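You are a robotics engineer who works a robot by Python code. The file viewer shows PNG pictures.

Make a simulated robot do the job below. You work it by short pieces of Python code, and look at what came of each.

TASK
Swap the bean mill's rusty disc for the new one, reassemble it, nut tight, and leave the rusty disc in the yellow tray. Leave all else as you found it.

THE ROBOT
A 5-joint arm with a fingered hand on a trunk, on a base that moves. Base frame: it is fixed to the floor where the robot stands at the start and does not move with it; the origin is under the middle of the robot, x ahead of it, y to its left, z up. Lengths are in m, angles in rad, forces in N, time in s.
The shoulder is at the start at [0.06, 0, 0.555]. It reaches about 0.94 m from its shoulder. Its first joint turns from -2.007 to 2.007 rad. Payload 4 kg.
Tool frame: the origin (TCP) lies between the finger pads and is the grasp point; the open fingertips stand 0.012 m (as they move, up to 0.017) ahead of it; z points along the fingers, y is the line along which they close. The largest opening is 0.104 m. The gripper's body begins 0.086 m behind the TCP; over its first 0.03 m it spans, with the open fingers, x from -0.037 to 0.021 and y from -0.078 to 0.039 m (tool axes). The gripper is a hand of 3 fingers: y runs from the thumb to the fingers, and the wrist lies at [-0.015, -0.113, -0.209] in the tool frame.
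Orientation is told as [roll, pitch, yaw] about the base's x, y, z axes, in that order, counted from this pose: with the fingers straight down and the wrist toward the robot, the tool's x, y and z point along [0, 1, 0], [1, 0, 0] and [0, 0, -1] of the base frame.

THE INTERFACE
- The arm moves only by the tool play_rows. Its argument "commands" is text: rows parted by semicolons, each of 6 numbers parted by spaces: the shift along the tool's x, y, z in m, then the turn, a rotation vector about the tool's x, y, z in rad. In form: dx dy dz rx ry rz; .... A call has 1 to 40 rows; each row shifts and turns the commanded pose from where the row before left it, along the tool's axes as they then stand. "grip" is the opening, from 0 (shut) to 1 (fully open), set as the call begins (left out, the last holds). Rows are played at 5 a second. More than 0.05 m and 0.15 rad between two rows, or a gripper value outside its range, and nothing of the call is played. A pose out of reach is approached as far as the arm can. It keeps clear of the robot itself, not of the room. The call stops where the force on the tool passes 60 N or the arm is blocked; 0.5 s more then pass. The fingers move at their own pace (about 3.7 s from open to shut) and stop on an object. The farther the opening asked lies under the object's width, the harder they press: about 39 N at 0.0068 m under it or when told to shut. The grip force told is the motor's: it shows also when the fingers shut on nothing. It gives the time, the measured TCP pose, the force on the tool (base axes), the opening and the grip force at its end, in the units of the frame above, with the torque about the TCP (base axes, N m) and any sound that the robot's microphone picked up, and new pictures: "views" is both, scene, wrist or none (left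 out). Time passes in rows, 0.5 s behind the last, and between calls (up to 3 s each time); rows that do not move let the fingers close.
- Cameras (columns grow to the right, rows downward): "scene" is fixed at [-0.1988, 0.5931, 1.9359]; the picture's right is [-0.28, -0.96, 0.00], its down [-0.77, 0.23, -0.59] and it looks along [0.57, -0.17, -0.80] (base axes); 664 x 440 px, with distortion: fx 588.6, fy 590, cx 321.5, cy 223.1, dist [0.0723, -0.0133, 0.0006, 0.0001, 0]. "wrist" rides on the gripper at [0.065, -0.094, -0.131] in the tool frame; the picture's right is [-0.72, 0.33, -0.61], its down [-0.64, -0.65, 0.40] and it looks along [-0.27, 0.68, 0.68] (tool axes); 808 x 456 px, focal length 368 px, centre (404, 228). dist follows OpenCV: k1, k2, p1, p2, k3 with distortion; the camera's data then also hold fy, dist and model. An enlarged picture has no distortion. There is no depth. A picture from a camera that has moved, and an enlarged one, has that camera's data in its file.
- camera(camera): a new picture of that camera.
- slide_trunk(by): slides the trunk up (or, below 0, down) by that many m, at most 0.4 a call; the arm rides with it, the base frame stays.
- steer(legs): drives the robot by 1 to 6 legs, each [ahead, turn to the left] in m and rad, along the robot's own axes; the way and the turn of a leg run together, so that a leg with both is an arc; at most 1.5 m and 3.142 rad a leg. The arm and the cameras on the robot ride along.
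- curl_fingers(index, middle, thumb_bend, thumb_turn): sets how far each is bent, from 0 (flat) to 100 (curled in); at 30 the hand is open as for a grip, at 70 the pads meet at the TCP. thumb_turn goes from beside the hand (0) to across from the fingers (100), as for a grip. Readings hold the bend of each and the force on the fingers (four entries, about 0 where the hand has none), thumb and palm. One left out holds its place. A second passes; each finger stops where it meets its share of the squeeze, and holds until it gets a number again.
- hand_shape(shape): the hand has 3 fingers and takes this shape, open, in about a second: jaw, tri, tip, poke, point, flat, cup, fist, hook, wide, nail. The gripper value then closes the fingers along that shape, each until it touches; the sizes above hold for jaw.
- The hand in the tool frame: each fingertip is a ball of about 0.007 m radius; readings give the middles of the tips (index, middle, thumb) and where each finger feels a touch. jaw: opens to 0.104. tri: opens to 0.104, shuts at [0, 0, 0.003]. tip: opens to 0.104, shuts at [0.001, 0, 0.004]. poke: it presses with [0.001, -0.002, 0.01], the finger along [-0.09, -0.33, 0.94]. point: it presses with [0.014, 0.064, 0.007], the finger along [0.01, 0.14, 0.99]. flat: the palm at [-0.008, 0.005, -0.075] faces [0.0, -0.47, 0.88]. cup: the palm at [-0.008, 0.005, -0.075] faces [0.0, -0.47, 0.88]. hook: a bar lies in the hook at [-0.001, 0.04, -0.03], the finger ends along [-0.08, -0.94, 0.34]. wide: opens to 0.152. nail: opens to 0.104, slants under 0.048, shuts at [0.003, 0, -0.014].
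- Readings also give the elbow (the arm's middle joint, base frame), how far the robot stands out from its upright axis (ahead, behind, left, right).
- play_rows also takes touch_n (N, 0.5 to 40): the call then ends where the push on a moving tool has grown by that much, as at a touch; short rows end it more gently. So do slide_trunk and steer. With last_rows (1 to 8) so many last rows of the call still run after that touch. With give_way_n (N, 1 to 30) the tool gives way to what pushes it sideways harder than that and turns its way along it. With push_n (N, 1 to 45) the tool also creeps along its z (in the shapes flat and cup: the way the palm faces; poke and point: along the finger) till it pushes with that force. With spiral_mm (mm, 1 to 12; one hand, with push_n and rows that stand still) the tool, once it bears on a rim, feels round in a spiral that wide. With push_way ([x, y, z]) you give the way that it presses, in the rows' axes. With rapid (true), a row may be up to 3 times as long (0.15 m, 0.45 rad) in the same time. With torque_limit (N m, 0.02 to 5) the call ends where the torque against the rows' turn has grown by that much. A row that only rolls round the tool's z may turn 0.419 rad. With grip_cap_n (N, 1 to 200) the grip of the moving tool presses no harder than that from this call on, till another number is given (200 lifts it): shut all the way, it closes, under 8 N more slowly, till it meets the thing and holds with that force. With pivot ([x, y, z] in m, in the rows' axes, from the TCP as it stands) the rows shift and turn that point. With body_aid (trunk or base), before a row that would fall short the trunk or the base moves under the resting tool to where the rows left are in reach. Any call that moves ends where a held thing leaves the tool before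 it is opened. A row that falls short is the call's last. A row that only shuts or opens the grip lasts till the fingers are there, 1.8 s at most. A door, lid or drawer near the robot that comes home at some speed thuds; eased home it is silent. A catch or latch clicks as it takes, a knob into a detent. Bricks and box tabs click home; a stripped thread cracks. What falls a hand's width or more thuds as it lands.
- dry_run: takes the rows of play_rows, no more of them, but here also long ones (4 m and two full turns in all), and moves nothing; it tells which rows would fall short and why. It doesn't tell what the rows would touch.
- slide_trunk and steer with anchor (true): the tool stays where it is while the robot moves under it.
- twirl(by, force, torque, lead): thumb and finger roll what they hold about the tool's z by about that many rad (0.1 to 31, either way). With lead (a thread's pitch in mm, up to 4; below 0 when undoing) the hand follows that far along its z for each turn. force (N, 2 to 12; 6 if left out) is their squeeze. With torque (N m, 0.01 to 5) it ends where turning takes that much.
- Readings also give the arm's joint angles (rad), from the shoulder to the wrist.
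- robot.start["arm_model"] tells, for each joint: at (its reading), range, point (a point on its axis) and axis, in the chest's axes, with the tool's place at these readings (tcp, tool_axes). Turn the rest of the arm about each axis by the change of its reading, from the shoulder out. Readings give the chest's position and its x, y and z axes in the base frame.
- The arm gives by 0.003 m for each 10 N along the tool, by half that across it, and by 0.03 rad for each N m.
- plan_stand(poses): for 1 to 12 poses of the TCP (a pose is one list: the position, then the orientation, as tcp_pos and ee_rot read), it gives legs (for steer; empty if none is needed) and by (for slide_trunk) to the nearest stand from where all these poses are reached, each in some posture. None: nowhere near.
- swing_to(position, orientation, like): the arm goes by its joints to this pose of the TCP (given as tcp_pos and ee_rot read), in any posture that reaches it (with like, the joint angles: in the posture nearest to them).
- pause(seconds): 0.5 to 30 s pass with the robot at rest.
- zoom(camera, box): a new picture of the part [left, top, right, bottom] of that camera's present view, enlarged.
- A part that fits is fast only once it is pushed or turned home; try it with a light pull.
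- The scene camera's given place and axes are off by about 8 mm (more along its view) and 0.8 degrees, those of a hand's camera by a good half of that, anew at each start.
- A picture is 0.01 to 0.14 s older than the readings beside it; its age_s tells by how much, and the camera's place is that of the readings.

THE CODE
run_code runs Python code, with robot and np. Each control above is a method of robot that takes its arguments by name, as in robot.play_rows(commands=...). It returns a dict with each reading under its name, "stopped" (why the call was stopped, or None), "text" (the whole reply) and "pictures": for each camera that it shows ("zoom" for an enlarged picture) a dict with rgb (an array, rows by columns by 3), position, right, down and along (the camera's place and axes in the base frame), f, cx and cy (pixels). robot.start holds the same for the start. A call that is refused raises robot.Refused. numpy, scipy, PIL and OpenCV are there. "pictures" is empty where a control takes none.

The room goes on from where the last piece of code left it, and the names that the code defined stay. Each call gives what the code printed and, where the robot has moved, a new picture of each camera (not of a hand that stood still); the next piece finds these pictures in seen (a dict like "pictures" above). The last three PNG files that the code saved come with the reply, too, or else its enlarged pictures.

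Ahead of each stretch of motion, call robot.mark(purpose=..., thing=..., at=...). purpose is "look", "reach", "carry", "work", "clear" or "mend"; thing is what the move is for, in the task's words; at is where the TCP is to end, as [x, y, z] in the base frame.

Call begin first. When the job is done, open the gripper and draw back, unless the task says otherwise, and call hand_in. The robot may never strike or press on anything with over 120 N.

Request:
begin()

```text
The code runs in /workdir/runs/start0.
clock: 0.0
tcp_pos: [0.1425, 0.2618, 0.953]
ee_rot: [0.004, -0.001, 1.202]
wrist_force: [-0.5, -0.3, -0.3]
torque: [-0.03, 0.06, 0.02]
gripper_width: 0.1036
grasp_force: 0.1
shape: jaw
bend: [30.0, 30.0, 30.0, 97.0]
finger forces: [0.0, 0.1, 0.0, 0.0, 0.0, 0.0]
fingertips: [[0.0061, 0.0577, 0.0031], [-0.0106, 0.0594, 0.0034], [0.0009, -0.059, 0.0022]]
joint angles: [-1.208, -0.311, 0.0, 1.112, 0.0, 1.693, 0.007]
elbow: [0.0338, -0.0632, 0.8911]
trunk travel left (down, up): [-0.068, 0.922]
robot x, y, heading: [-0.0039, -0.0027, -0.0]
stands out: [0.286, 0.286, 0.333, 0.326]
chest position: [-0.0003, 0.0002, 0.5551]
chest axes: [[1.0, 0.0, 0.0], [0.0, 1.0, -0.0001], [0.0, 0.0001, 1.0]]
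at 0 s; pictures: scene, wrist
```

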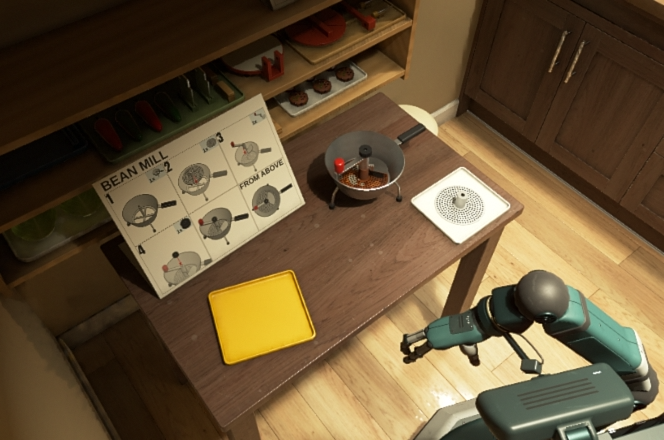

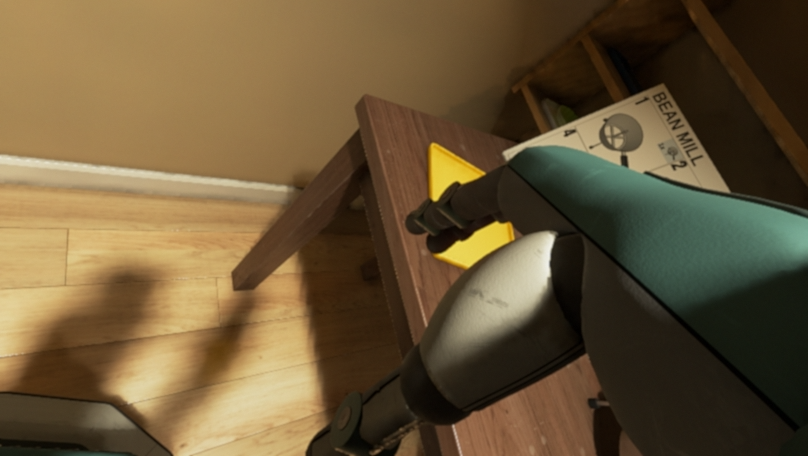

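```python
print(robot.start.keys())
print(robot.start['arm_model'])
from PIL import Image
def save(p,n): Image.fromarray(np.asarray(p['rgb']).astype('uint8')).save(n)
for n,b in [('a',[85,85,315,305]),('b',[310,110,440,215]),('c',[400,155,520,255])]:
    r=robot.zoom(camera='scene',box=b); p=r['pictures']['zoom']; save(p,n+'.png'); print({k:v for k,v in p.items() if k!='rgb'},p['rgb'].shape)
```

```text
dict_keys(['stopped', 'text', 'clock', 'tcp_pos', 'ee_rot', 'wrist_force', 'torque', 'gripper_width', 'grasp_force', 'shape', 'bend', 'finger forces', 'fingertips', 'joint angles', 'elbow', 'trunk travel left (down, up)', 'robot x, y, heading', 'stands out', 'chest position', 'chest axes', 'pictures', 'arm_model'])
{'at': [-1.20829, -0.30997, 0.0, 1.1123, 0.0, 1.69349, 0.00698], 'range': [[-1.95477, 1.95477], [-0.31416, 2.70526], [0.0, 0.0], [0.03491, 2.56563], [0.0, 0.0], [-2.00713, 2.00713], [-3.00197, 3.00197]], 'point': [[0.06, 0.0, -0.0999], [0.06, -0.0001, 0.0001], [0.049, -0.0291, 0.097], [0.0359, -0.0636, 0.3347], [0.0557, -0.0116, 0.4404], [0.1171, 0.1505, 0.608], [0.1321, 0.1899, 0.5521]], 'axis': [[0.0, 0.0001, -1.0], [-0.935, 0.3545, 0.0], [0.0, 0.0, 0.0], [-0.935, 0.3545, 0.0], [0.0, 0.0, 0.0], [-0.935, 0.3545, 0.0], [0.2134, 0.5628, -0.7986]], 'slides': [False, False, False, False, False, False, False], 'tcp': [0.143, 0.2621, 0.3989], 'tool_axes': [[-0.9331, 0.3597, 0.0042], [0.3597, 0.9331, 0.0001], [-0.0039, 0.0016, -1.0]]}
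{'position': array([-0.1988,  0.5931,  1.9359]), 'right': array([-0.2798, -0.9601,  0.    ]), 'down': array([-0.7721,  0.225 , -0.5944]), 'along': array([ 0.5707, -0.1663, -0.8042]), 'f': 1184.8, 'cx': 573.8, 'cy': 276.3, 'age_s': 0.045} (441, 664, 3)
{'position': array([-0.1988,  0.5931,  1.9359]), 'right': array([-0.2798, -0.9601,  0.    ]), 'down': array([-0.7721,  0.225 , -0.5944]), 'along': array([ 0.5707, -0.1663, -0.8042]), 'f': 2482.3, 'cx': 106.8, 'cy': 474.5, 'age_s': 0.045} (441, 664, 3)
{'position': array([-0.1988,  0.5931,  1.9359]), 'right': array([-0.2798, -0.9601,  0.    ]), 'down': array([-0.7721,  0.225 , -0.5944]), 'along': array([ 0.5707, -0.1663, -0.8042]), 'f': 2605.2, 'cx': -277.1, 'cy': 300.1, 'age_s': 0.045} (441, 664, 3)
at 0 s; pictures: a.png, b.png, c.png
```

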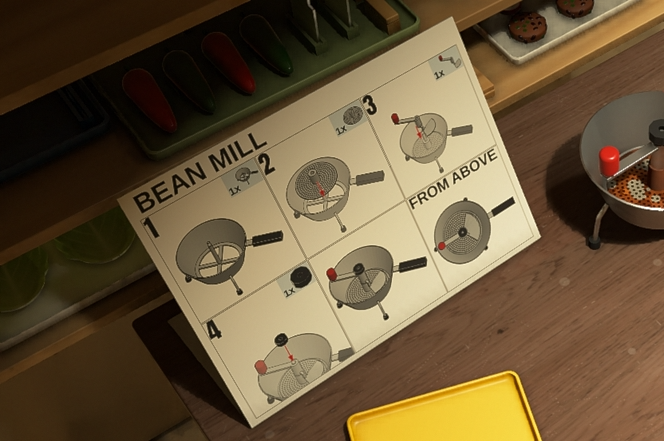

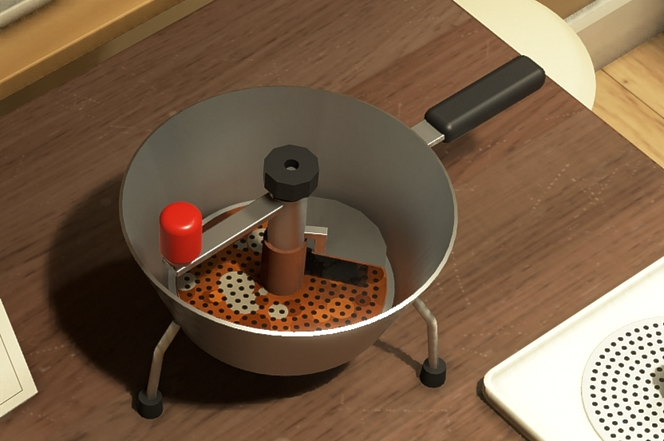

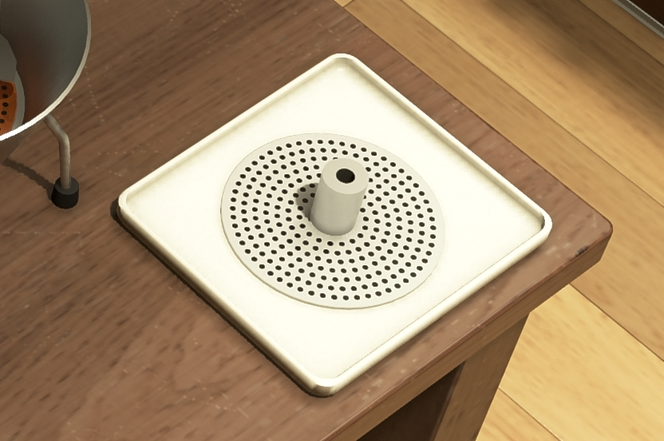

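```python
for n,b in [('a',[105,165,185,245]),('b',[160,135,240,215]),('c',[210,105,290,185])]:
    r=robot.zoom(camera='scene',box=b); p=r['pictures']['zoom']; save(p,n+'.png')
```

```text
at 0 s; pictures: a.png, b.png, c.png
```

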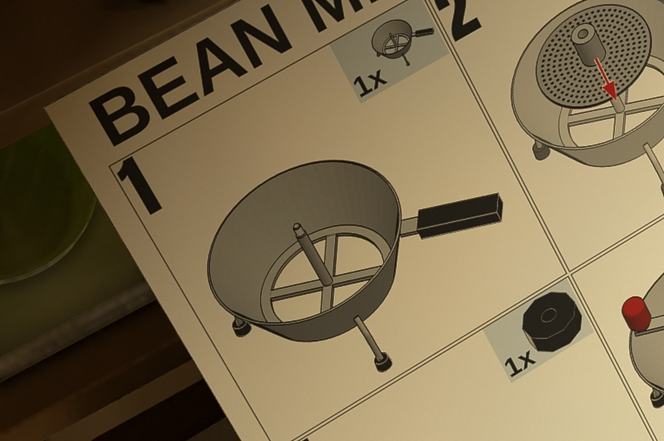

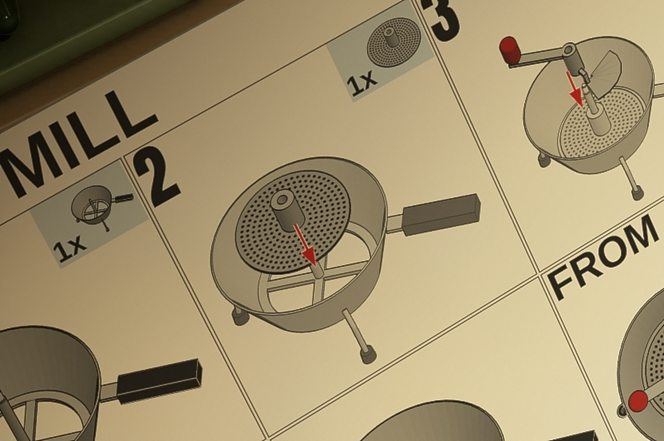

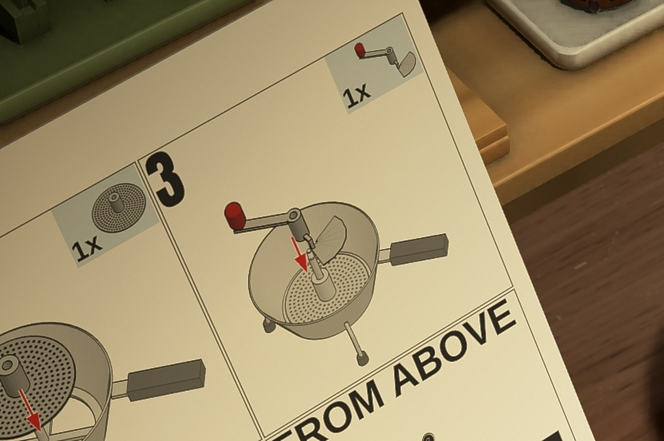

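```python
for n,b in [('a',[135,210,215,290]),('b',[190,175,295,250]),('c',[330,135,400,205])]:
    r=robot.zoom(camera='scene',box=b); p=r['pictures']['zoom']; save(p,n+'.png')
zm=p; print({k:v for k,v in p.items() if k!='rgb'})
```

```text
{'position': array([-0.1988,  0.5931,  1.9359]), 'right': array([-0.2798, -0.9601,  0.    ]), 'down': array([-0.7721,  0.225 , -0.5944]), 'along': array([ 0.5707, -0.1663, -0.8042]), 'f': 3717.8, 'cx': 57.6, 'cy': 554.2, 'age_s': 0.045}
at 0 s; pictures: a.png, b.png, c.png
```

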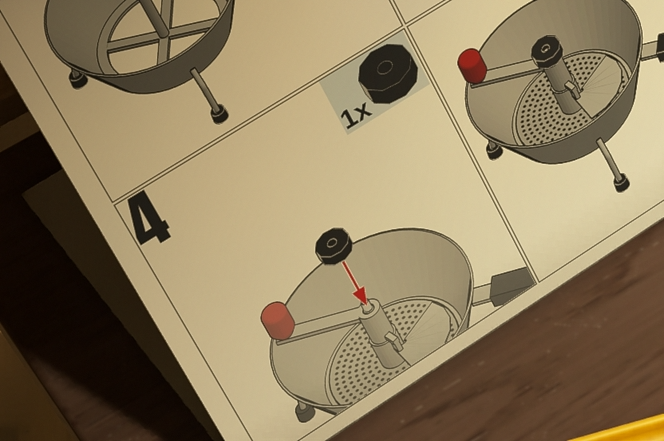

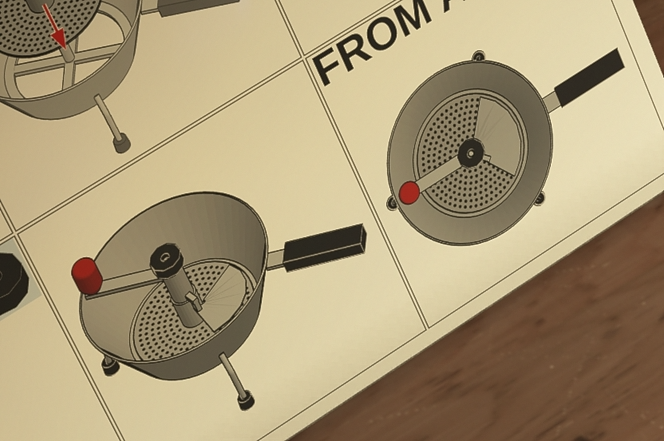

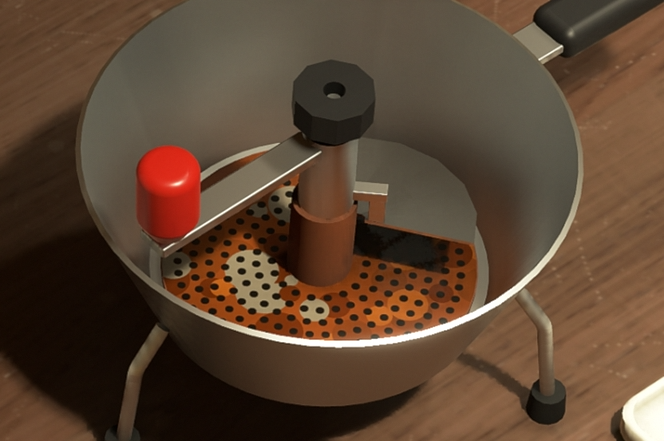

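```python
import cv2
from scipy.spatial.transform import Rotation as Rot
from scipy.optimize import least_squares
np.set_printoptions(precision=4,suppress=True,linewidth=160)
def meta(p): return {k:v for k,v in p.items() if k!='rgb'}
def ray(p,u,v):
    if p.get('dist') is not None:
        K=np.array([[p['f'],0,p['cx']],[0,p.get('fy',p['f']),p['cy']],[0,0,1.]])
        x,y=cv2.undistortPoints(np.array([[[u,v]]],float),K,np.array(p['dist'],float))[0,0]
    else: x,y=(u-p['cx'])/p['f'],(v-p['cy'])/p['f']
    d=x*np.array(p['right'])+y*np.array(p['down'])+np.array(p['along'])
    return np.array(p['position'],float),d/np.linalg.norm(d)
def onz(p,u,v,z):
    o,d=ray(p,u,v); return o+d*(z-o[2])/d[2]
def proj(p,X):
    d=np.asarray(X,float)-p['position']; z=d@p['along']
    return np.stack([p['cx']+p['f']*(d@p['right'])/z,p['cy']+p['f']*(d@p['down'])/z],-1)
def tri(obs):
    A=np.zeros((3,3));b=np.zeros(3);R=[]
    for p,u,v in obs:
        o,d=ray(p,u,v);M=np.eye(3)-np.outer(d,d);A+=M;b+=M@o;R.append((M,o))
    X=np.linalg.solve(A,b);return X,[round(float(np.linalg.norm(M@(X-o))),4) for M,o in R]
def zoom(cam,box,n=None):
    p=robot.zoom(camera=cam,box=[int(x) for x in box])['pictures']['zoom']
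    if n: save(p,n+'.png')
    return p
print(meta(robot.start['pictures']['scene']));print(meta(robot.start['pictures']['wrist']))
s1=zoom('scene',[140,255,400,440],'a'); w1=zoom('wrist',[330,70,620,290],'b'); w2=zoom('wrist',[480,60,760,220],'c')
print(meta(w1))
```

```text
{'position': array([-0.1988,  0.5931,  1.9359]), 'right': array([-0.2798, -0.9601,  0.    ]), 'down': array([-0.7721,  0.225 , -0.5944]), 'along': array([ 0.5707, -0.1663, -0.8042]), 'f': 588.6, 'cx': 321.5, 'cy': 223.1, 'fy': 590.0, 'dist': array([ 0.0723, -0.0133,  0.0006,  0.0001,  0.    ]), 'model': 'radial', 'age_s': 0.045}
{'position': array([0.0494, 0.1977, 1.0856]), 'right': array([0.7907, 0.0444, 0.6105]), 'down': array([ 0.3617, -0.8385, -0.4074]), 'along': array([ 0.4939,  0.543 , -0.6791]), 'f': 367.8, 'cx': 404.0, 'cy': 228.0, 'age_s': 0.03}
{'position': array([0.0494, 0.1977, 1.0856]), 'right': array([0.7907, 0.0444, 0.6105]), 'down': array([ 0.3617, -0.8385, -0.4074]), 'along': array([ 0.4939,  0.543 , -0.6791]), 'f': 762.4, 'cx': 256.8, 'cy': 327.5, 'age_s': 0.03}
at 0 s; pictures: a.png, b.png, c.png
```

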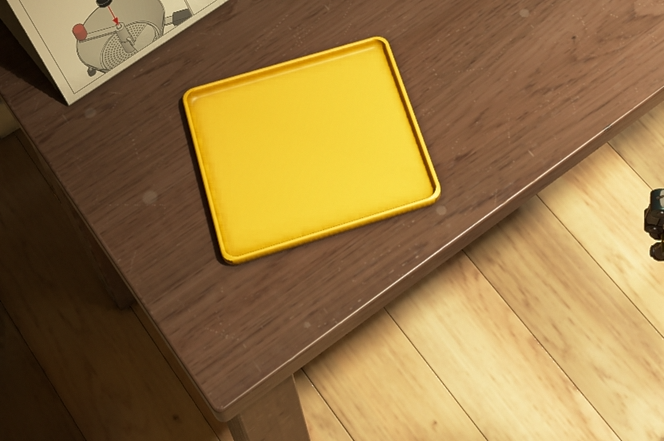

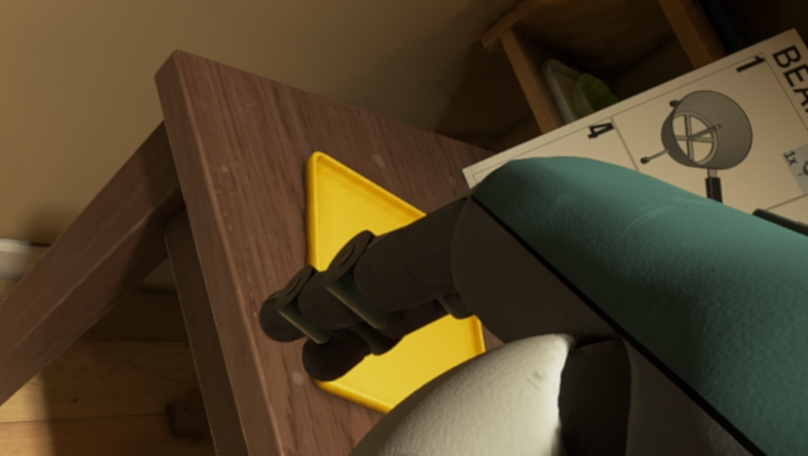

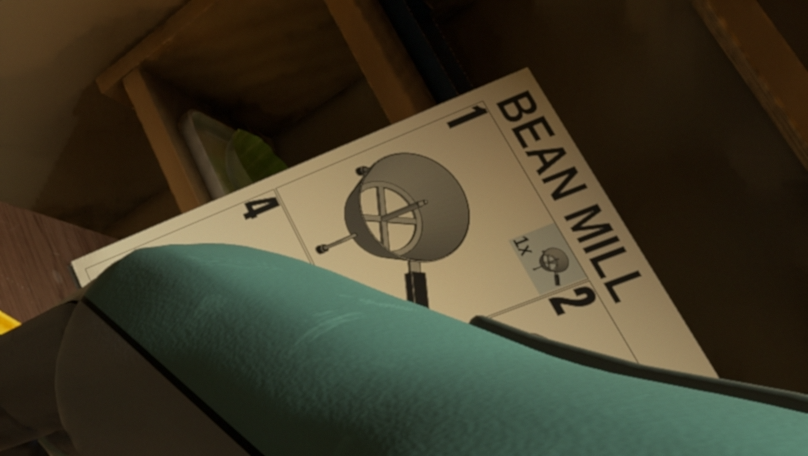

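```python
print(tri([(s1,219,411),(w1,177,52)]))
print(tri([(s1,226,260),(w1,316,153)]))
print(tri([(s1,69,104),(w1,463,170)]))
print(tri([(s1,150,198),(w1,378,161)]))
print(tri([(s1,441,210),(w1,298,377)]))
S0=robot.start['pictures']['scene']
for zt in (0.72,0.75):
  print(zt)
  for n,(u,v) in dict(nl=(218,428),nr=(523,208),fr=(381,92),fl=(100,246),y1=(208,293),y2=(294,269),y3=(316,337),y4=(224,364),w1=(411,200),w2=(463,167),w3=(510,206),w4=(458,244),disc=(459,205),f1=(332,207),f2=(399,199),b1=(160,298),b2=(304,204)).items(): print(n,onz(S0,u,v,zt))
```

```text
(array([0.2125, 0.6762, 0.7477]), [0.0037, 0.0037])
(array([0.3381, 0.6455, 0.7594]), [0.002, 0.002])
(array([0.5376, 0.7586, 0.7546]), [0.0005, 0.0005])
(array([0.4225, 0.7013, 0.7472]), [0.0016, 0.0016])
(array([0.3396, 0.4496, 0.7403]), [0.0022, 0.0022])
0.72
nl [0.2283 0.6872 0.72  ]
nr [ 0.5645 -0.1743  0.72  ]
fr [1.0909 0.0277 0.72  ]
fl [0.75   0.8873 0.72  ]
y1 [0.5429 0.6553 0.72  ]
y2 [0.55   0.4444 0.72  ]
y3 [0.3634 0.4421 0.72  ]
y4 [0.3589 0.6512 0.72  ]
w1 [0.6706 0.0936 0.72  ]
w2 [ 0.739  -0.0854  0.72  ]
w3 [ 0.5798 -0.1454  0.72  ]
w4 [0.5068 0.033  0.72  ]
disc [ 0.6198 -0.0204  0.72  ]
f1 [0.7066 0.3006 0.72  ]
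f2 [0.6827 0.1227 0.72  ]
b1 [0.5614 0.7643 0.72  ]
b2 [0.7368 0.3684 0.72  ]
0.75
nl [0.2177 0.6849 0.75  ]
nr [ 0.5457 -0.1554  0.75  ]
fr [1.0591 0.0417 0.75  ]
fl [0.7266 0.8801 0.75  ]
y1 [0.5246 0.6537 0.75  ]
y2 [0.5316 0.4481 0.75  ]
y3 [0.3495 0.4459 0.75  ]
y4 [0.3451 0.6498 0.75  ]
w1 [0.6492 0.1059 0.75  ]
w2 [ 0.7159 -0.0686  0.75  ]
w3 [ 0.5606 -0.1272  0.75  ]
w4 [0.4894 0.0468 0.75  ]
disc [ 0.5997 -0.0052  0.75  ]
f1 [0.6843 0.3078 0.75  ]
f2 [0.6609 0.1343 0.75  ]
b1 [0.5426 0.7601 0.75  ]
b2 [0.7137 0.374  0.75  ]
at 0 s; pictures: none, as the robot has not moved
```

```python
sm=zoom('scene',[310,110,440,215]); sd=zoom('scene',[425,175,495,232],'a'); sn=zoom('scene',[330,135,400,205])
def crop(p,box,k,n):
    im=Image.fromarray(np.asarray(p['rgb']).astype('uint8')).crop(box); im=im.resize((im.width*k,im.height*k),Image.BICUBIC); im.save(n+'.png')
crop(sn,(250,45,430,305),3,'b')
f1=onz(sm,150,408,0.75);f2=onz(sm,432,378,0.75);print(f1,f2)
m=(f1+f2)/2;d=f1-f2;L=np.linalg.norm(d);n=np.array([d[1],-d[0],0])/L;C=m+n*L/2/np.sqrt(3);print(C,L)
def onaxis(p,u,v,c):
    o,d=ray(p,u,v);t=((c[:2]-o[:2])@d[:2])/(d[:2]@d[:2]);X=o+t*d;return X,(X-o)@p['along']/p['f']
for nme,(u,v) in dict(nuttop=(334,89),nutbot=(333,114),hubtop=(324,200),hubbot=(319,263)).items(): print(nme,onaxis(sn,u,v,C))
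print(meta(sd))
```

```text
[0.6836 0.3087 0.75  ] [0.6576 0.1364 0.75  ]
[0.7203 0.215  0.75  ] 0.1742895908501831
nuttop (array([0.7204, 0.2152, 0.8983]), np.float64(0.0003824535242308429))
nutbot (array([0.7202, 0.2147, 0.8845]), np.float64(0.0003854340561380106))
hubtop (array([0.7204, 0.2153, 0.835 ]), np.float64(0.0003961452152529402))
hubbot (array([0.7204, 0.2152, 0.797 ]), np.float64(0.0004043495413593351))
{'position': array([-0.1988,  0.5931,  1.9359]), 'right': array([-0.2798, -0.9601,  0.    ]), 'down': array([-0.7721,  0.225 , -0.5944]), 'along': array([ 0.5707, -0.1663, -0.8042]), 'f': 4569.2, 'cx': -738.1, 'cy': 371.5, 'age_s': 0.045}
at 0 s; pictures: a.png, b.png
```

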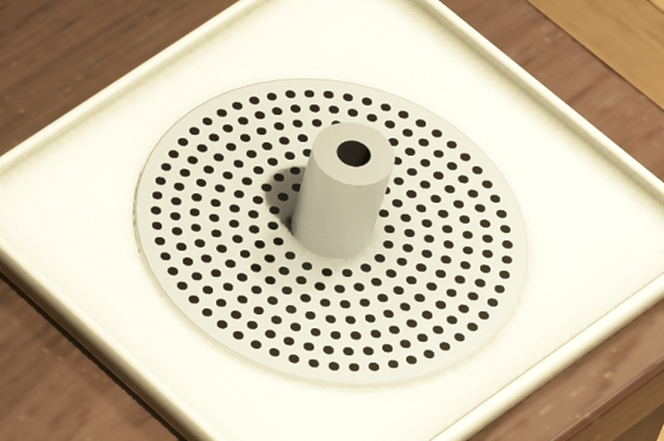

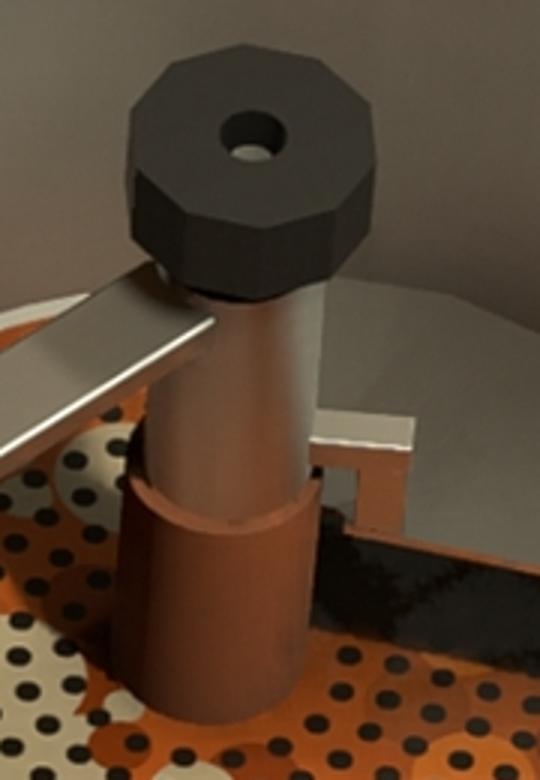

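```python
def fitc(p,pts,z):
    P=np.array([onz(p,u,v,z)[:2] for u,v in pts]);A=np.c_[2*P,np.ones(len(P))];s=np.linalg.lstsq(A,(P**2).sum(1),rcond=None)[0];r=np.sqrt(s[2]+s[:2]@s[:2]);return s[:2],round(r,4),np.linalg.norm(P-s[:2],axis=1)-r
for z in (0.85,0.86,0.87,0.88): print(z,fitc(sm,[(120,200),(280,86),(458,215),(290,336),(400,121),(165,121),(170,297),(415,298)],z))
dc=fitc(sd,[(136,210),(305,79),(528,250),(355,383),(190,322),(460,137)],0.757);print('disc',dc)
D=np.r_[dc[0],0.757]
print(onaxis(sd,353,153,D),onaxis(sd,333,228,D))
print('hub',fitc(sd,[(313,150),(393,158),(350,122),(355,185)],0.793),fitc(sd,[(336,152),(371,154),(352,140),(355,167)],0.793))
# nut corners
cs=[(243,43),(316,57),(368,102),(373,160),(333,210),(261,227),(186,212),(134,168),(129,110),(169,62)]
N=np.array([onz(sn,250+u/3,45+v/3,0.8983) for u,v in cs]);c=N.mean(0);print(c,np.linalg.norm(N-c,axis=1),np.degrees(np.arctan2(*(N-c)[:,1::-1].T)))
for z in (0.872,0.876,0.88):
    a=onz(sn,321,151,z);b=onz(sn,163,252,z);print(z,a-c,b-c,np.degrees(np.arctan2(*(b-a)[1::-1])), onz(sn,169,213,z)-c)
K=onz(sn,169,213,0.878);print(onaxis(sn,168,168,K))
for z in (0.80,0.82,0.84): print('blade',z,onz(sn,476,243,z)-c,onz(sn,388,187,z)-c)
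print('handle',onz(sm,432,125,0.865),onz(sm,535,68,0.865))
```

```text
0.85 (array([0.7313, 0.2104]), np.float64(0.0999), array([-0.0004, -0.0001,  0.0002, -0.0001, -0.0002,  0.0003,  0.0002, -0.0001]))
0.86 (array([0.7228, 0.2139]), np.float64(0.0989), array([-0.0003, -0.0001,  0.0002, -0.0001, -0.0002,  0.0003,  0.0002, -0.0001]))
0.87 (array([0.7142, 0.2174]), np.float64(0.098), array([-0.0003, -0.0001,  0.0002, -0.0001, -0.0002,  0.0003,  0.0002, -0.0001]))
0.88 (array([0.7056, 0.221 ]), np.float64(0.0971), array([-0.0003, -0.0001,  0.0002, -0.0001, -0.0002,  0.0003,  0.0002, -0.0001]))
disc (array([ 0.5958, -0.0038]), np.float64(0.0634), array([-0.0002,  0.0006,  0.0008, -0.0003,  0.0002, -0.0011]))
(array([ 0.5958, -0.0039,  0.7961]), np.float64(0.0003215771035149427)) (array([ 0.5953, -0.0046,  0.7576]), np.float64(0.0003283212563995159))
hub (array([ 0.5978, -0.0054]), np.float64(0.013), array([-0.0002, -0.0002,  0.0002,  0.0002])) (array([ 0.5977, -0.0056]), np.float64(0.0056), array([-0., -0.,  0.,  0.]))
[0.7199 0.2154 0.8983] [0.0161 0.0163 0.0162 0.0159 0.0163 0.016  0.0161 0.0162 0.016  0.0162] [ -15.0465  -49.3667  -85.5378 -122.2708 -159.383   165.6749  130.3144   94.6483   58.0394   21.7101]
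0.872 [-0.006   0.0056 -0.0263] [-0.0383  0.0796 -0.0263] 113.57552049088461 [-0.0201  0.0715 -0.0263]
0.876 [-0.0094  0.007  -0.0223] [-0.0416  0.0807 -0.0223] 113.5755204908846 [-0.0235  0.0727 -0.0223]
0.88 [-0.0129  0.0084 -0.0183] [-0.0449  0.0818 -0.0183] 113.5755204908846 [-0.0269  0.0738 -0.0183]
(array([0.695 , 0.2896, 0.9031]), np.float64(0.0003741803976798429))
blade 0.8 [-0.0096 -0.0637 -0.0983] [ 0.0292 -0.0396 -0.0983]
blade 0.82 [-0.0256 -0.056  -0.0783] [ 0.0125 -0.0322 -0.0783]
blade 0.84 [-0.0416 -0.0482 -0.0583] [-0.0042 -0.0249 -0.0583]
handle [0.7565 0.1119 0.865 ] [0.7842 0.0344 0.865 ]
at 0 s; pictures: none, as the robot has not moved
```

```python
AM=robot.start['arm_model']
R0=np.array([[0,1,0],[1,0,0],[0,0,-1.]]).T
def Rof(e): return Rot.from_euler('xyz',e).as_matrix()@R0
def eof(R): return Rot.from_matrix(R@R0.T).as_euler('xyz')
st={'r':robot.start}
def pose(r=None):
    r=r or st['r']; return np.array(r['tcp_pos'],float),Rof(r['ee_rot'])
J=[0,1,3,5,6]
TA=Rot.from_matrix(np.array(AM['tool_axes']).T).as_matrix()
def fk(q,r=None,pts=False):
    r=r or st['r']; R=np.eye(3);t=np.zeros(3);P=[]
    for k,j in enumerate(J):
        a=np.array(AM['axis'][j]);a=a/np.linalg.norm(a);p=np.array(AM['point'][j]);P.append(R@p+t)
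        Rj=Rot.from_rotvec(a*(q[k]-AM['at'][j])).as_matrix();t=R@(p-Rj@p)+t;R=R@Rj
    Cx=np.array(r['chest axes']).T;c=np.array(r['chest position'])
    if pts: return [Cx@p+c for p in P]
    return Cx@(R@np.array(AM['tcp'])+t)+c,Cx@R@TA
def qnow(): return np.array(st['r']['joint angles'])[J]
def ik(p,z=(0,0,-1),q0=None,r=None):
    z=np.array(z,float);z/=np.linalg.norm(z)
    lo=np.array([AM['range'][j][0] for j in J]);hi=np.array([AM['range'][j][1] for j in J])
    q0=np.clip(qnow() if q0 is None else q0,lo+1e-3,hi-1e-3)
    def f(q):
        P,R=fk(q,r);return np.r_[P-p,0.3*(R[:,2]-z)]
    s=least_squares(f,q0,bounds=(lo,hi));return s.x,fk(s.x,r)[1],np.linalg.norm(s.fun)
print(fk(qnow()),pose())
rr=dict(robot.start);rr['chest position']=[0,0,0.555+0.36]
for p in ([0.72,0.215,0.89],[0.72,0.215,0.99],[0.72,0.215,0.815],[0.596,-0.004,0.78],[0.437,0.549,0.78],[0.52,0.25,0.78]):
    q,R,e=ik(np.array(p),r=rr,q0=[-0.3,0.8,1,0.7,0]);print(p,q,eof(R),round(e,5),fk(q,rr,True)[2])
print(robot.start['text'])
```

```text
(array([0.1427, 0.262 , 0.9544]), array([[-0.933 ,  0.36  , -0.0033],
       [ 0.36  ,  0.933 ,  0.0032],
       [ 0.0042,  0.0018, -1.    ]])) (array([0.1425, 0.2618, 0.953 ]), array([[-0.9328,  0.3605, -0.0034],
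       [ 0.3605,  0.9328,  0.0024],
       [ 0.004 ,  0.001 , -1.    ]]))
[0.72, 0.215, 0.89] [-0.2931  0.6316  1.2351  0.6291  0.    ] [-0.      0.      0.2932] 0.0 [0.2807 0.0666 1.1669]
[0.72, 0.215, 0.99] [-0.2931  0.6102  0.9885  0.8971  0.    ] [ 0.     -0.      0.2932] 0.0 [0.2755 0.065  1.1718]
[0.72, 0.215, 0.815] [-0.2931  0.7     1.338   0.4578  0.    ] [-0.      0.      0.2932] 0.0 [0.2966 0.0714 1.1506]
[0.596, -0.004, 0.78] [0.0357 0.3503 2.0333 0.1123 0.    ] [-0.      0.     -0.0356] 0.0 [ 0.2114 -0.0054  1.221 ]
[0.437, 0.549, 0.78] [-0.9463  0.6654  1.5066  0.3239  0.    ] [-0.      0.      0.9464] 0.0 [0.1996 0.1938 1.159 ]
[0.52, 0.25, 0.78] [-0.469   0.3217  2.0776  0.0966  0.    ] [-0.      0.      0.4691] 0.0 [0.1873 0.0645 1.2252]
clock: 0.0
tcp_pos: [0.1425, 0.2618, 0.953]
ee_rot: [0.004, -0.001, 1.202]
wrist_force: [-0.5, -0.3, -0.3]
torque: [-0.03, 0.06, 0.02]
gripper_width: 0.1036
grasp_force: 0.1
shape: jaw
bend: [30.0, 30.0, 30.0, 97.0]
finger forces: [0.0, 0.1, 0.0, 0.0, 0.0, 0.0]
fingertips: [[0.0061, 0.0577, 0.0031], [-0.0106, 0.0594, 0.0034], [0.0009, -0.059, 0.0022]]
joint angles: [-1.208, -0.311, 0.0, 1.112, 0.0, 1.693, 0.007]
elbow: [0.0338, -0.0632, 0.8911]
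trunk travel left (down, up): [-0.068, 0.922]
robot x, y, heading: [-0.0039, -0.0027, -0.0]
stands out: [0.286, 0.286, 0.333, 0.326]
chest position: [-0.0003, 0.0002, 0.5551]
chest axes: [[1.0, 0.0, 0.0], [0.0, 1.0, -0.0001], [0.0, 0.0001, 1.0]]
at 0 s; pictures: none, as the robot has not moved
```

```python
from scipy.interpolate import PchipInterpolator
log=[]
def rep(r,full=False):
    st['r']={**st['r'],**{k:v for k,v in r.items() if k!='pictures'}};log.append(r)
    if full: print(r['text']);return r
    skip=('elbow','trunk travel','robot x','stands out','chest axes','shape')
    print(' | '.join(l for l in r['text'].split('\n') if not l.startswith(skip)),'| STOP:',r['stopped']);return r
def rows_from(poses,start=None):
    p,R=start or pose();out=[]
    for P,Q in poses:
        out.append(np.r_[R.T@(P-p),Rot.from_matrix(R.T@Q).as_rotvec()]);p,R=P,Q
    return out
def txt(rows): return '; '.join(' '.join('%.5f'%x for x in r) for r in rows)
DOWN=np.array([0,0,-1.])
def plan(wps,v=0.03,n=None,ease=True,start=None):
    p,R=start or pose();W=[np.r_[p,R[:,2]]]
    for w in wps:
        w=np.array(w,float);W.append(np.r_[w,DOWN] if len(w)==3 else w)
    W=np.array(W);s=np.r_[0,np.cumsum(np.linalg.norm(np.diff(W,axis=0)*[1,1,1,.35,.35,.35],axis=1)+1e-9)]
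    f=PchipInterpolator(s,W);n=n or int(min(40,max(1,np.ceil(s[-1]/v*(1.35 if ease else 1)))))
    t=np.arange(1,n+1)/n
    if ease: t=0.3*t+0.7*(3*t*t-2*t**3)
    q=qnow();P=[]
    for x in f(t*s[-1]):
        q,Q,e=ik(x[:3],x[3:],q)
        assert e<2e-3,(x,e,q)
        P.append((x[:3],Q))
    return P
def go(wps,v=0.03,n=None,ease=True,start=None,hold=0,**kw):
    P=plan(wps,v,n,ease,start);rows=rows_from(P,start)+[np.zeros(6)]*hold
    r=rep(robot.play_rows(commands=txt(rows),**kw));st['cmd']=P[-1]
    print('  err mm',(pose()[0]-P[-1][0])*1000,'rot',Rot.from_matrix(pose()[1]@P[-1][1].T).as_rotvec());return r
robot.mark(purpose='reach',thing='nut',at=[0.67,0.21,0.985])
rep(robot.slide_trunk(by=0.34))
rep(robot.hand_shape(shape='tip'))
P=plan([[0.67,0.21,0.985]],v=0.04);print(len(P));print(robot.dry_run(commands=txt(rows_from(P)))['text'])
```

```text
clock: 4.6 | tcp_pos: [0.1431, 0.2629, 1.2918] | ee_rot: [0.004, -0.001, 1.202] | wrist_force: [0.8, 0.1, -0.3] | torque: [-0.01, 0.0, 0.02] | gripper_width: 0.1036 | grasp_force: 0.1 | bend: [30.0, 30.0, 30.0, 97.0] | finger forces: [0.0, 0.0, 0.0, 0.0, 0.0, 0.0] | fingertips: [[0.0061, 0.0577, 0.0031], [-0.0106, 0.0594, 0.0034], [0.0009, -0.059, 0.0022]] | joint angles: [-1.208, -0.311, 0.0, 1.114, 0.0, 1.693, 0.007] | chest position: [-0.0005, 0.0008, 0.8954] | STOP: None
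clock: 5.5 | tcp_pos: [0.1431, 0.2629, 1.2921] | ee_rot: [0.004, -0.001, 1.202] | wrist_force: [0.3, -0.2, 0.7] | torque: [-0.01, -0.03, 0.01] | gripper_width: 0.1031 | grasp_force: 0.2 | bend: [31.0, 90.0, 30.0, 97.0] | finger forces: [0.1, 0.1, 0.1, 0.1, 0.1, 0.0] | fingertips: [[0.0014, 0.0576, 0.0032], [-0.0087, -0.0039, -0.0414], [0.0009, -0.059, 0.0022]] | joint angles: [-1.208, -0.309, 0.0, 1.112, 0.0, 1.693, 0.007] | chest position: [-0.0005, 0.0008, 0.8954] | STOP: None
Traceback (most recent call last):
  File "code9", line 37, in <module>
    P=plan([[0.67,0.21,0.985]],v=0.04);print(len(P));print(robot.dry_run(commands=txt(rows_from(P)))['text'])
  File "code9", line 27, in plan
    assert e<2e-3,(x,e,q)
           ^^^^^^
AssertionError: (array([ 0.1531,  0.2619,  1.2863, -0.0033,  0.0023, -1.    ]), np.float64(0.0028410746330538735), array([-1.1718, -0.3142,  1.1399,  1.6749,  0.0055]))
at 6 s; pictures: scene, wrist
```

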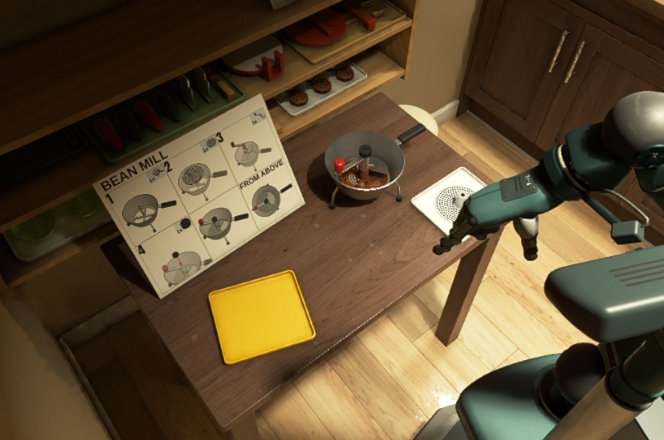

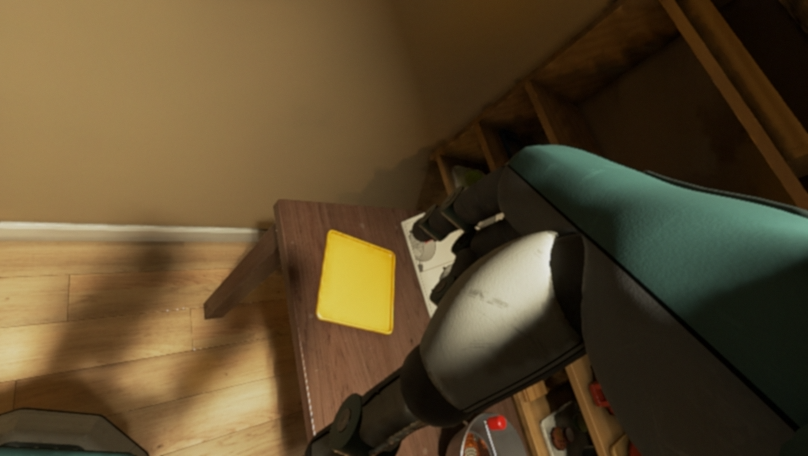

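```python
views=[dict(seen=seen,r=dict(st['r']))]
wp=[[0.33,0.255,1.26],[0.67,0.21,0.985]]
P=plan(wp,v=0.04);print(len(P),max(np.linalg.norm(r[:3]) for r in rows_from(P)),max(np.linalg.norm(r[3:]) for r in rows_from(P)));d=robot.dry_run(commands=txt(rows_from(P)));print(d)
```

```text
22 0.03789363557524637 0.07382912801896524
{'stopped': None, 'text': 'every row is in reach\nfingertips at the last pose, as now bent (base frame): [[0.725, 0.228, 0.983], [0.669, 0.2, 1.028], [0.614, 0.192, 0.984]]', 'every row is in reach': '', 'fingertips at the last pose, as now bent (base frame)': [[0.725, 0.228, 0.983], [0.669, 0.2, 1.028], [0.614, 0.192, 0.984]], 'pictures': {}}
at 6 s; pictures: scene, wrist
```

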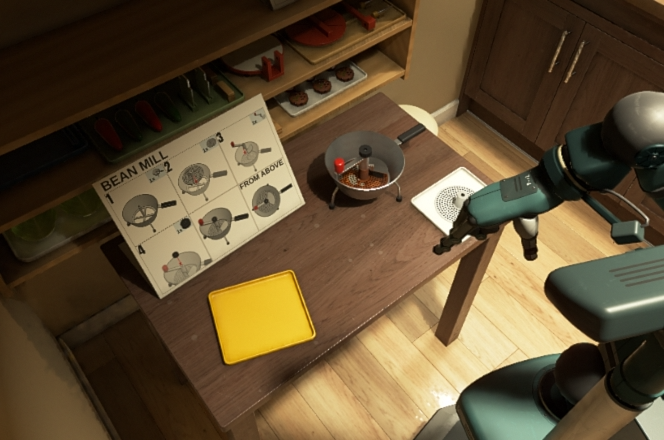

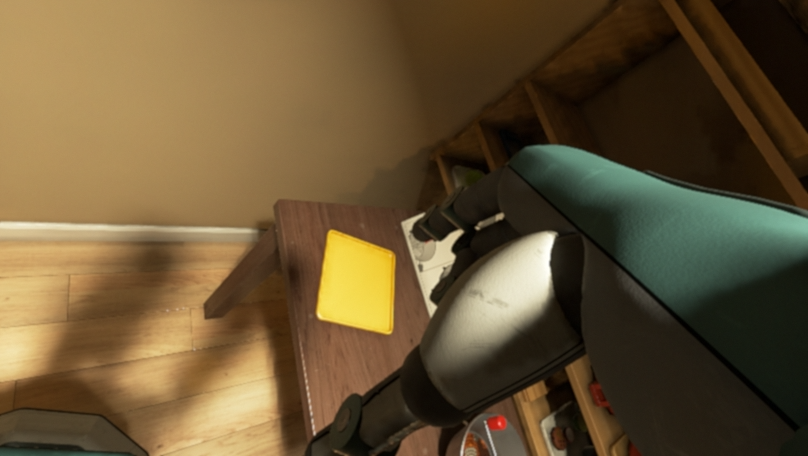

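```python
w3=zoom('wrist',[260,190,440,345])
go([[0.33,0.255,1.26],[0.70,0.21,0.985]],v=0.04,grip=0.55)
w4=zoom('wrist',[200,210,480,456],'a'); s4=zoom('scene',[310,110,440,215],'b')
print(proj(w4,[0.72,0.2153,0.898]))
```

```text
clock: 10.6 | tcp_pos: [0.6986, 0.2106, 0.9869] | ee_rot: [0.0, 0.003, 0.293] | wrist_force: [-0.3, -0.3, 0.1] | torque: [-0.01, 0.0, 0.01] | gripper_width: 0.0561 | grasp_force: 0.1 | bend: [48.0, 93.0, 49.0, 100.0] | finger forces: [0.1, 0.1, 0.0, 0.0, 0.0, 0.0] | fingertips: [[0.0, 0.0361, 0.0046], [-0.0088, -0.0051, -0.0478], [0.0002, -0.0372, 0.003]] | joint angles: [-0.295, 0.534, 0.0, 1.063, 0.0, 0.904, 0.002] | joints allow a turn about the tool's z of: [0.0, 0.0] | chest position: [-0.0006, 0.0008, 0.8954] | STOP: None
  err mm [-1.4  0.6  1.9] rot [-0.0009  0.0029 -0.0003]
[384.8353 186.0134]
at 11 s; pictures: scene, wrist, a.png, b.png
```

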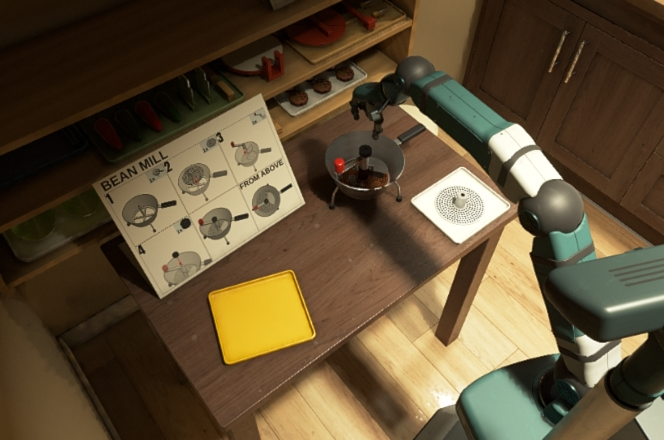

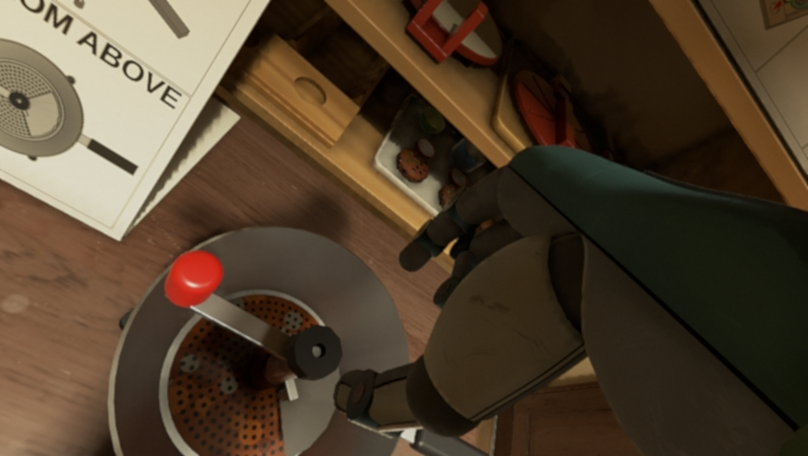

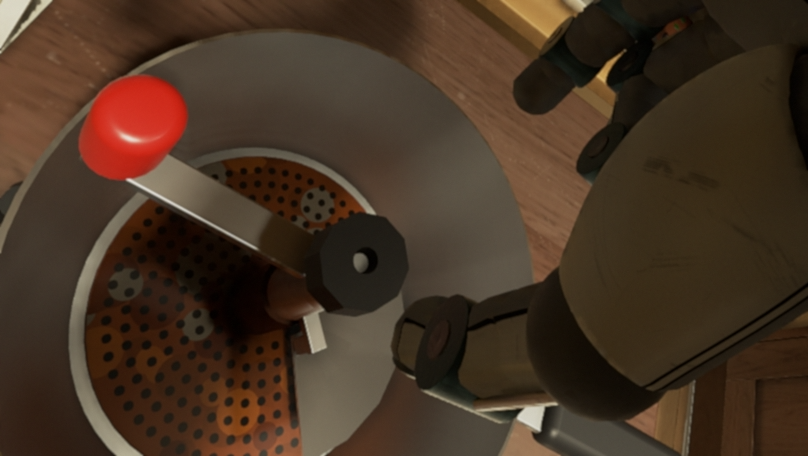

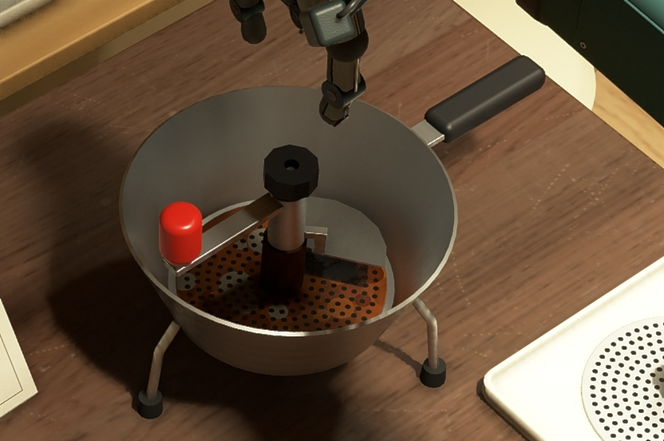

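```python
views.append(dict(seen=seen,r=dict(st['r'])))
def tips(r=None):
    r=r or st['r'];p,R=pose(r);return np.array(r['fingertips'])@R.T+p
T4=tips();print(T4)
s4b=zoom('scene',[330,100,405,165],'a');w4b=zoom('wrist',[370,215,470,300],'b');w4c=zoom('wrist',[270,315,400,425],'c')
print(proj(s4b,T4),proj(w4b,T4),proj(w4c,T4))
print(tri([(sn,334,89),(w4,365,260)]))
p,R=pose();print(R.T@(w4['position']-p),R.T@w4['right'],R.T@w4['down'],R.T@w4['along'])
```

```text
[[0.7331 0.221  0.9822]
 [0.6964 0.2007 1.0347]
 [0.6629 0.2    0.984 ]]
[[303.4718 137.6571]
 [408.4015  82.7086]
 [432.456  264.5829]] [[371.7982 177.9172]
 [757.5665 392.1588]
 [ 78.2867 850.47  ]] [[ 731.4156 -277.0801]
 [1029.5003 -111.5347]
 [ 504.618   242.6043]]
(array([0.6833, 0.2186, 0.9355]), [0.0109, 0.0109])
[ 0.0638 -0.0935 -0.1307] [-0.7189  0.3274 -0.6131] [-0.6413 -0.6529  0.4031] [-0.2682  0.683   0.6794]
at 11 s; pictures: a.png, b.png, c.png
```

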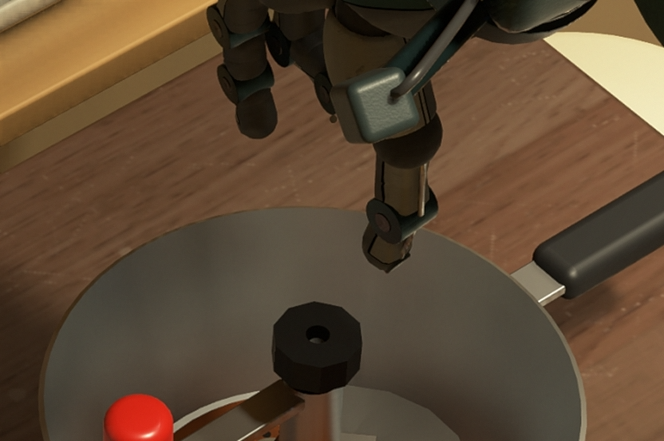

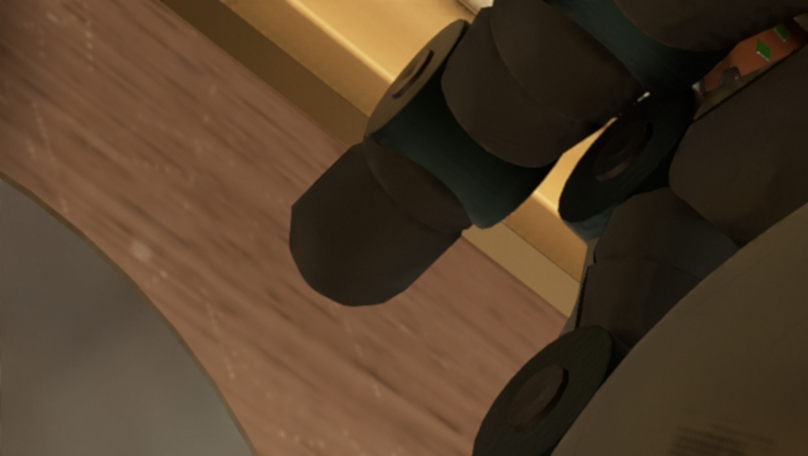

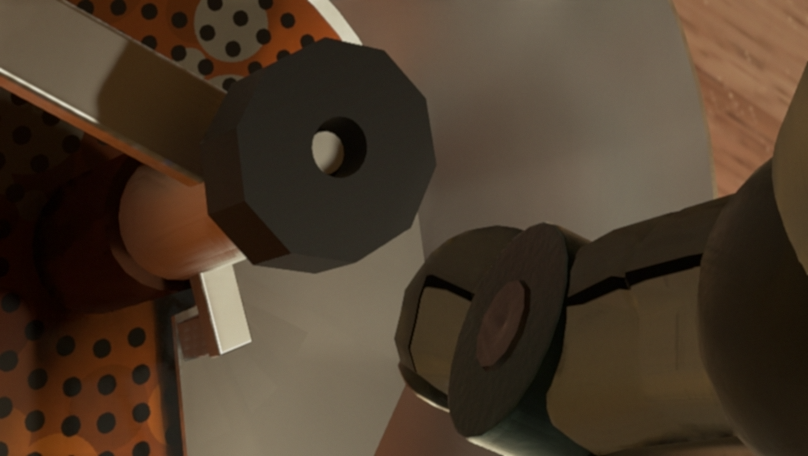

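```python
w5=zoom('wrist',[0,30,300,330],'a'); s5=zoom('scene',[240,150,360,270],'b'); save(w3,'c.png')
```

```text
at 11 s; pictures: a.png, b.png, c.png
```

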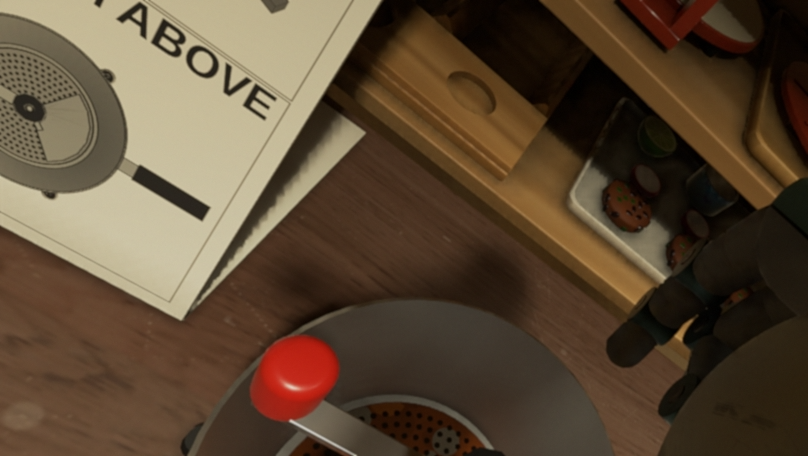

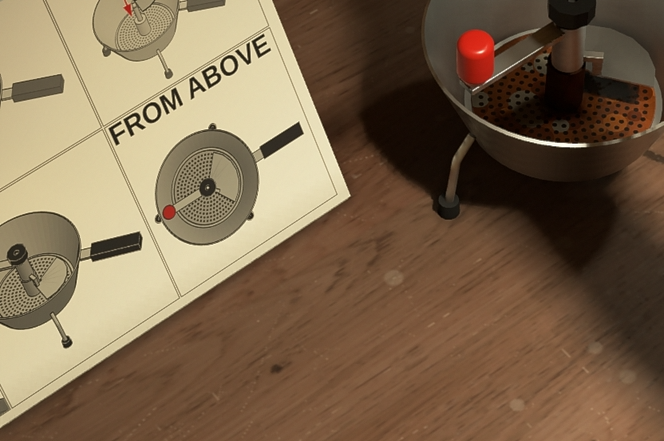

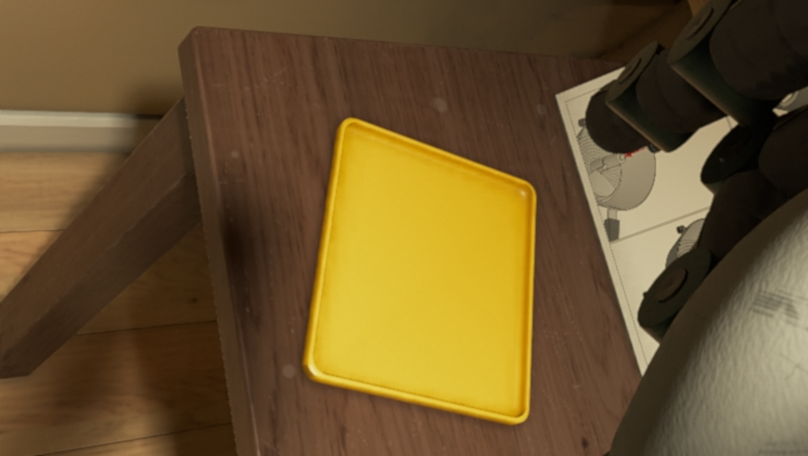

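```python
w6=zoom('wrist',[330,0,560,220],'a'); s6=zoom('scene',[240,35,350,125],'b'); 
crop(views[0]['seen']['scene'],(420,190,560,280),5,'c')
```

```text
at 11 s; pictures: a.png, b.png, c.png
```

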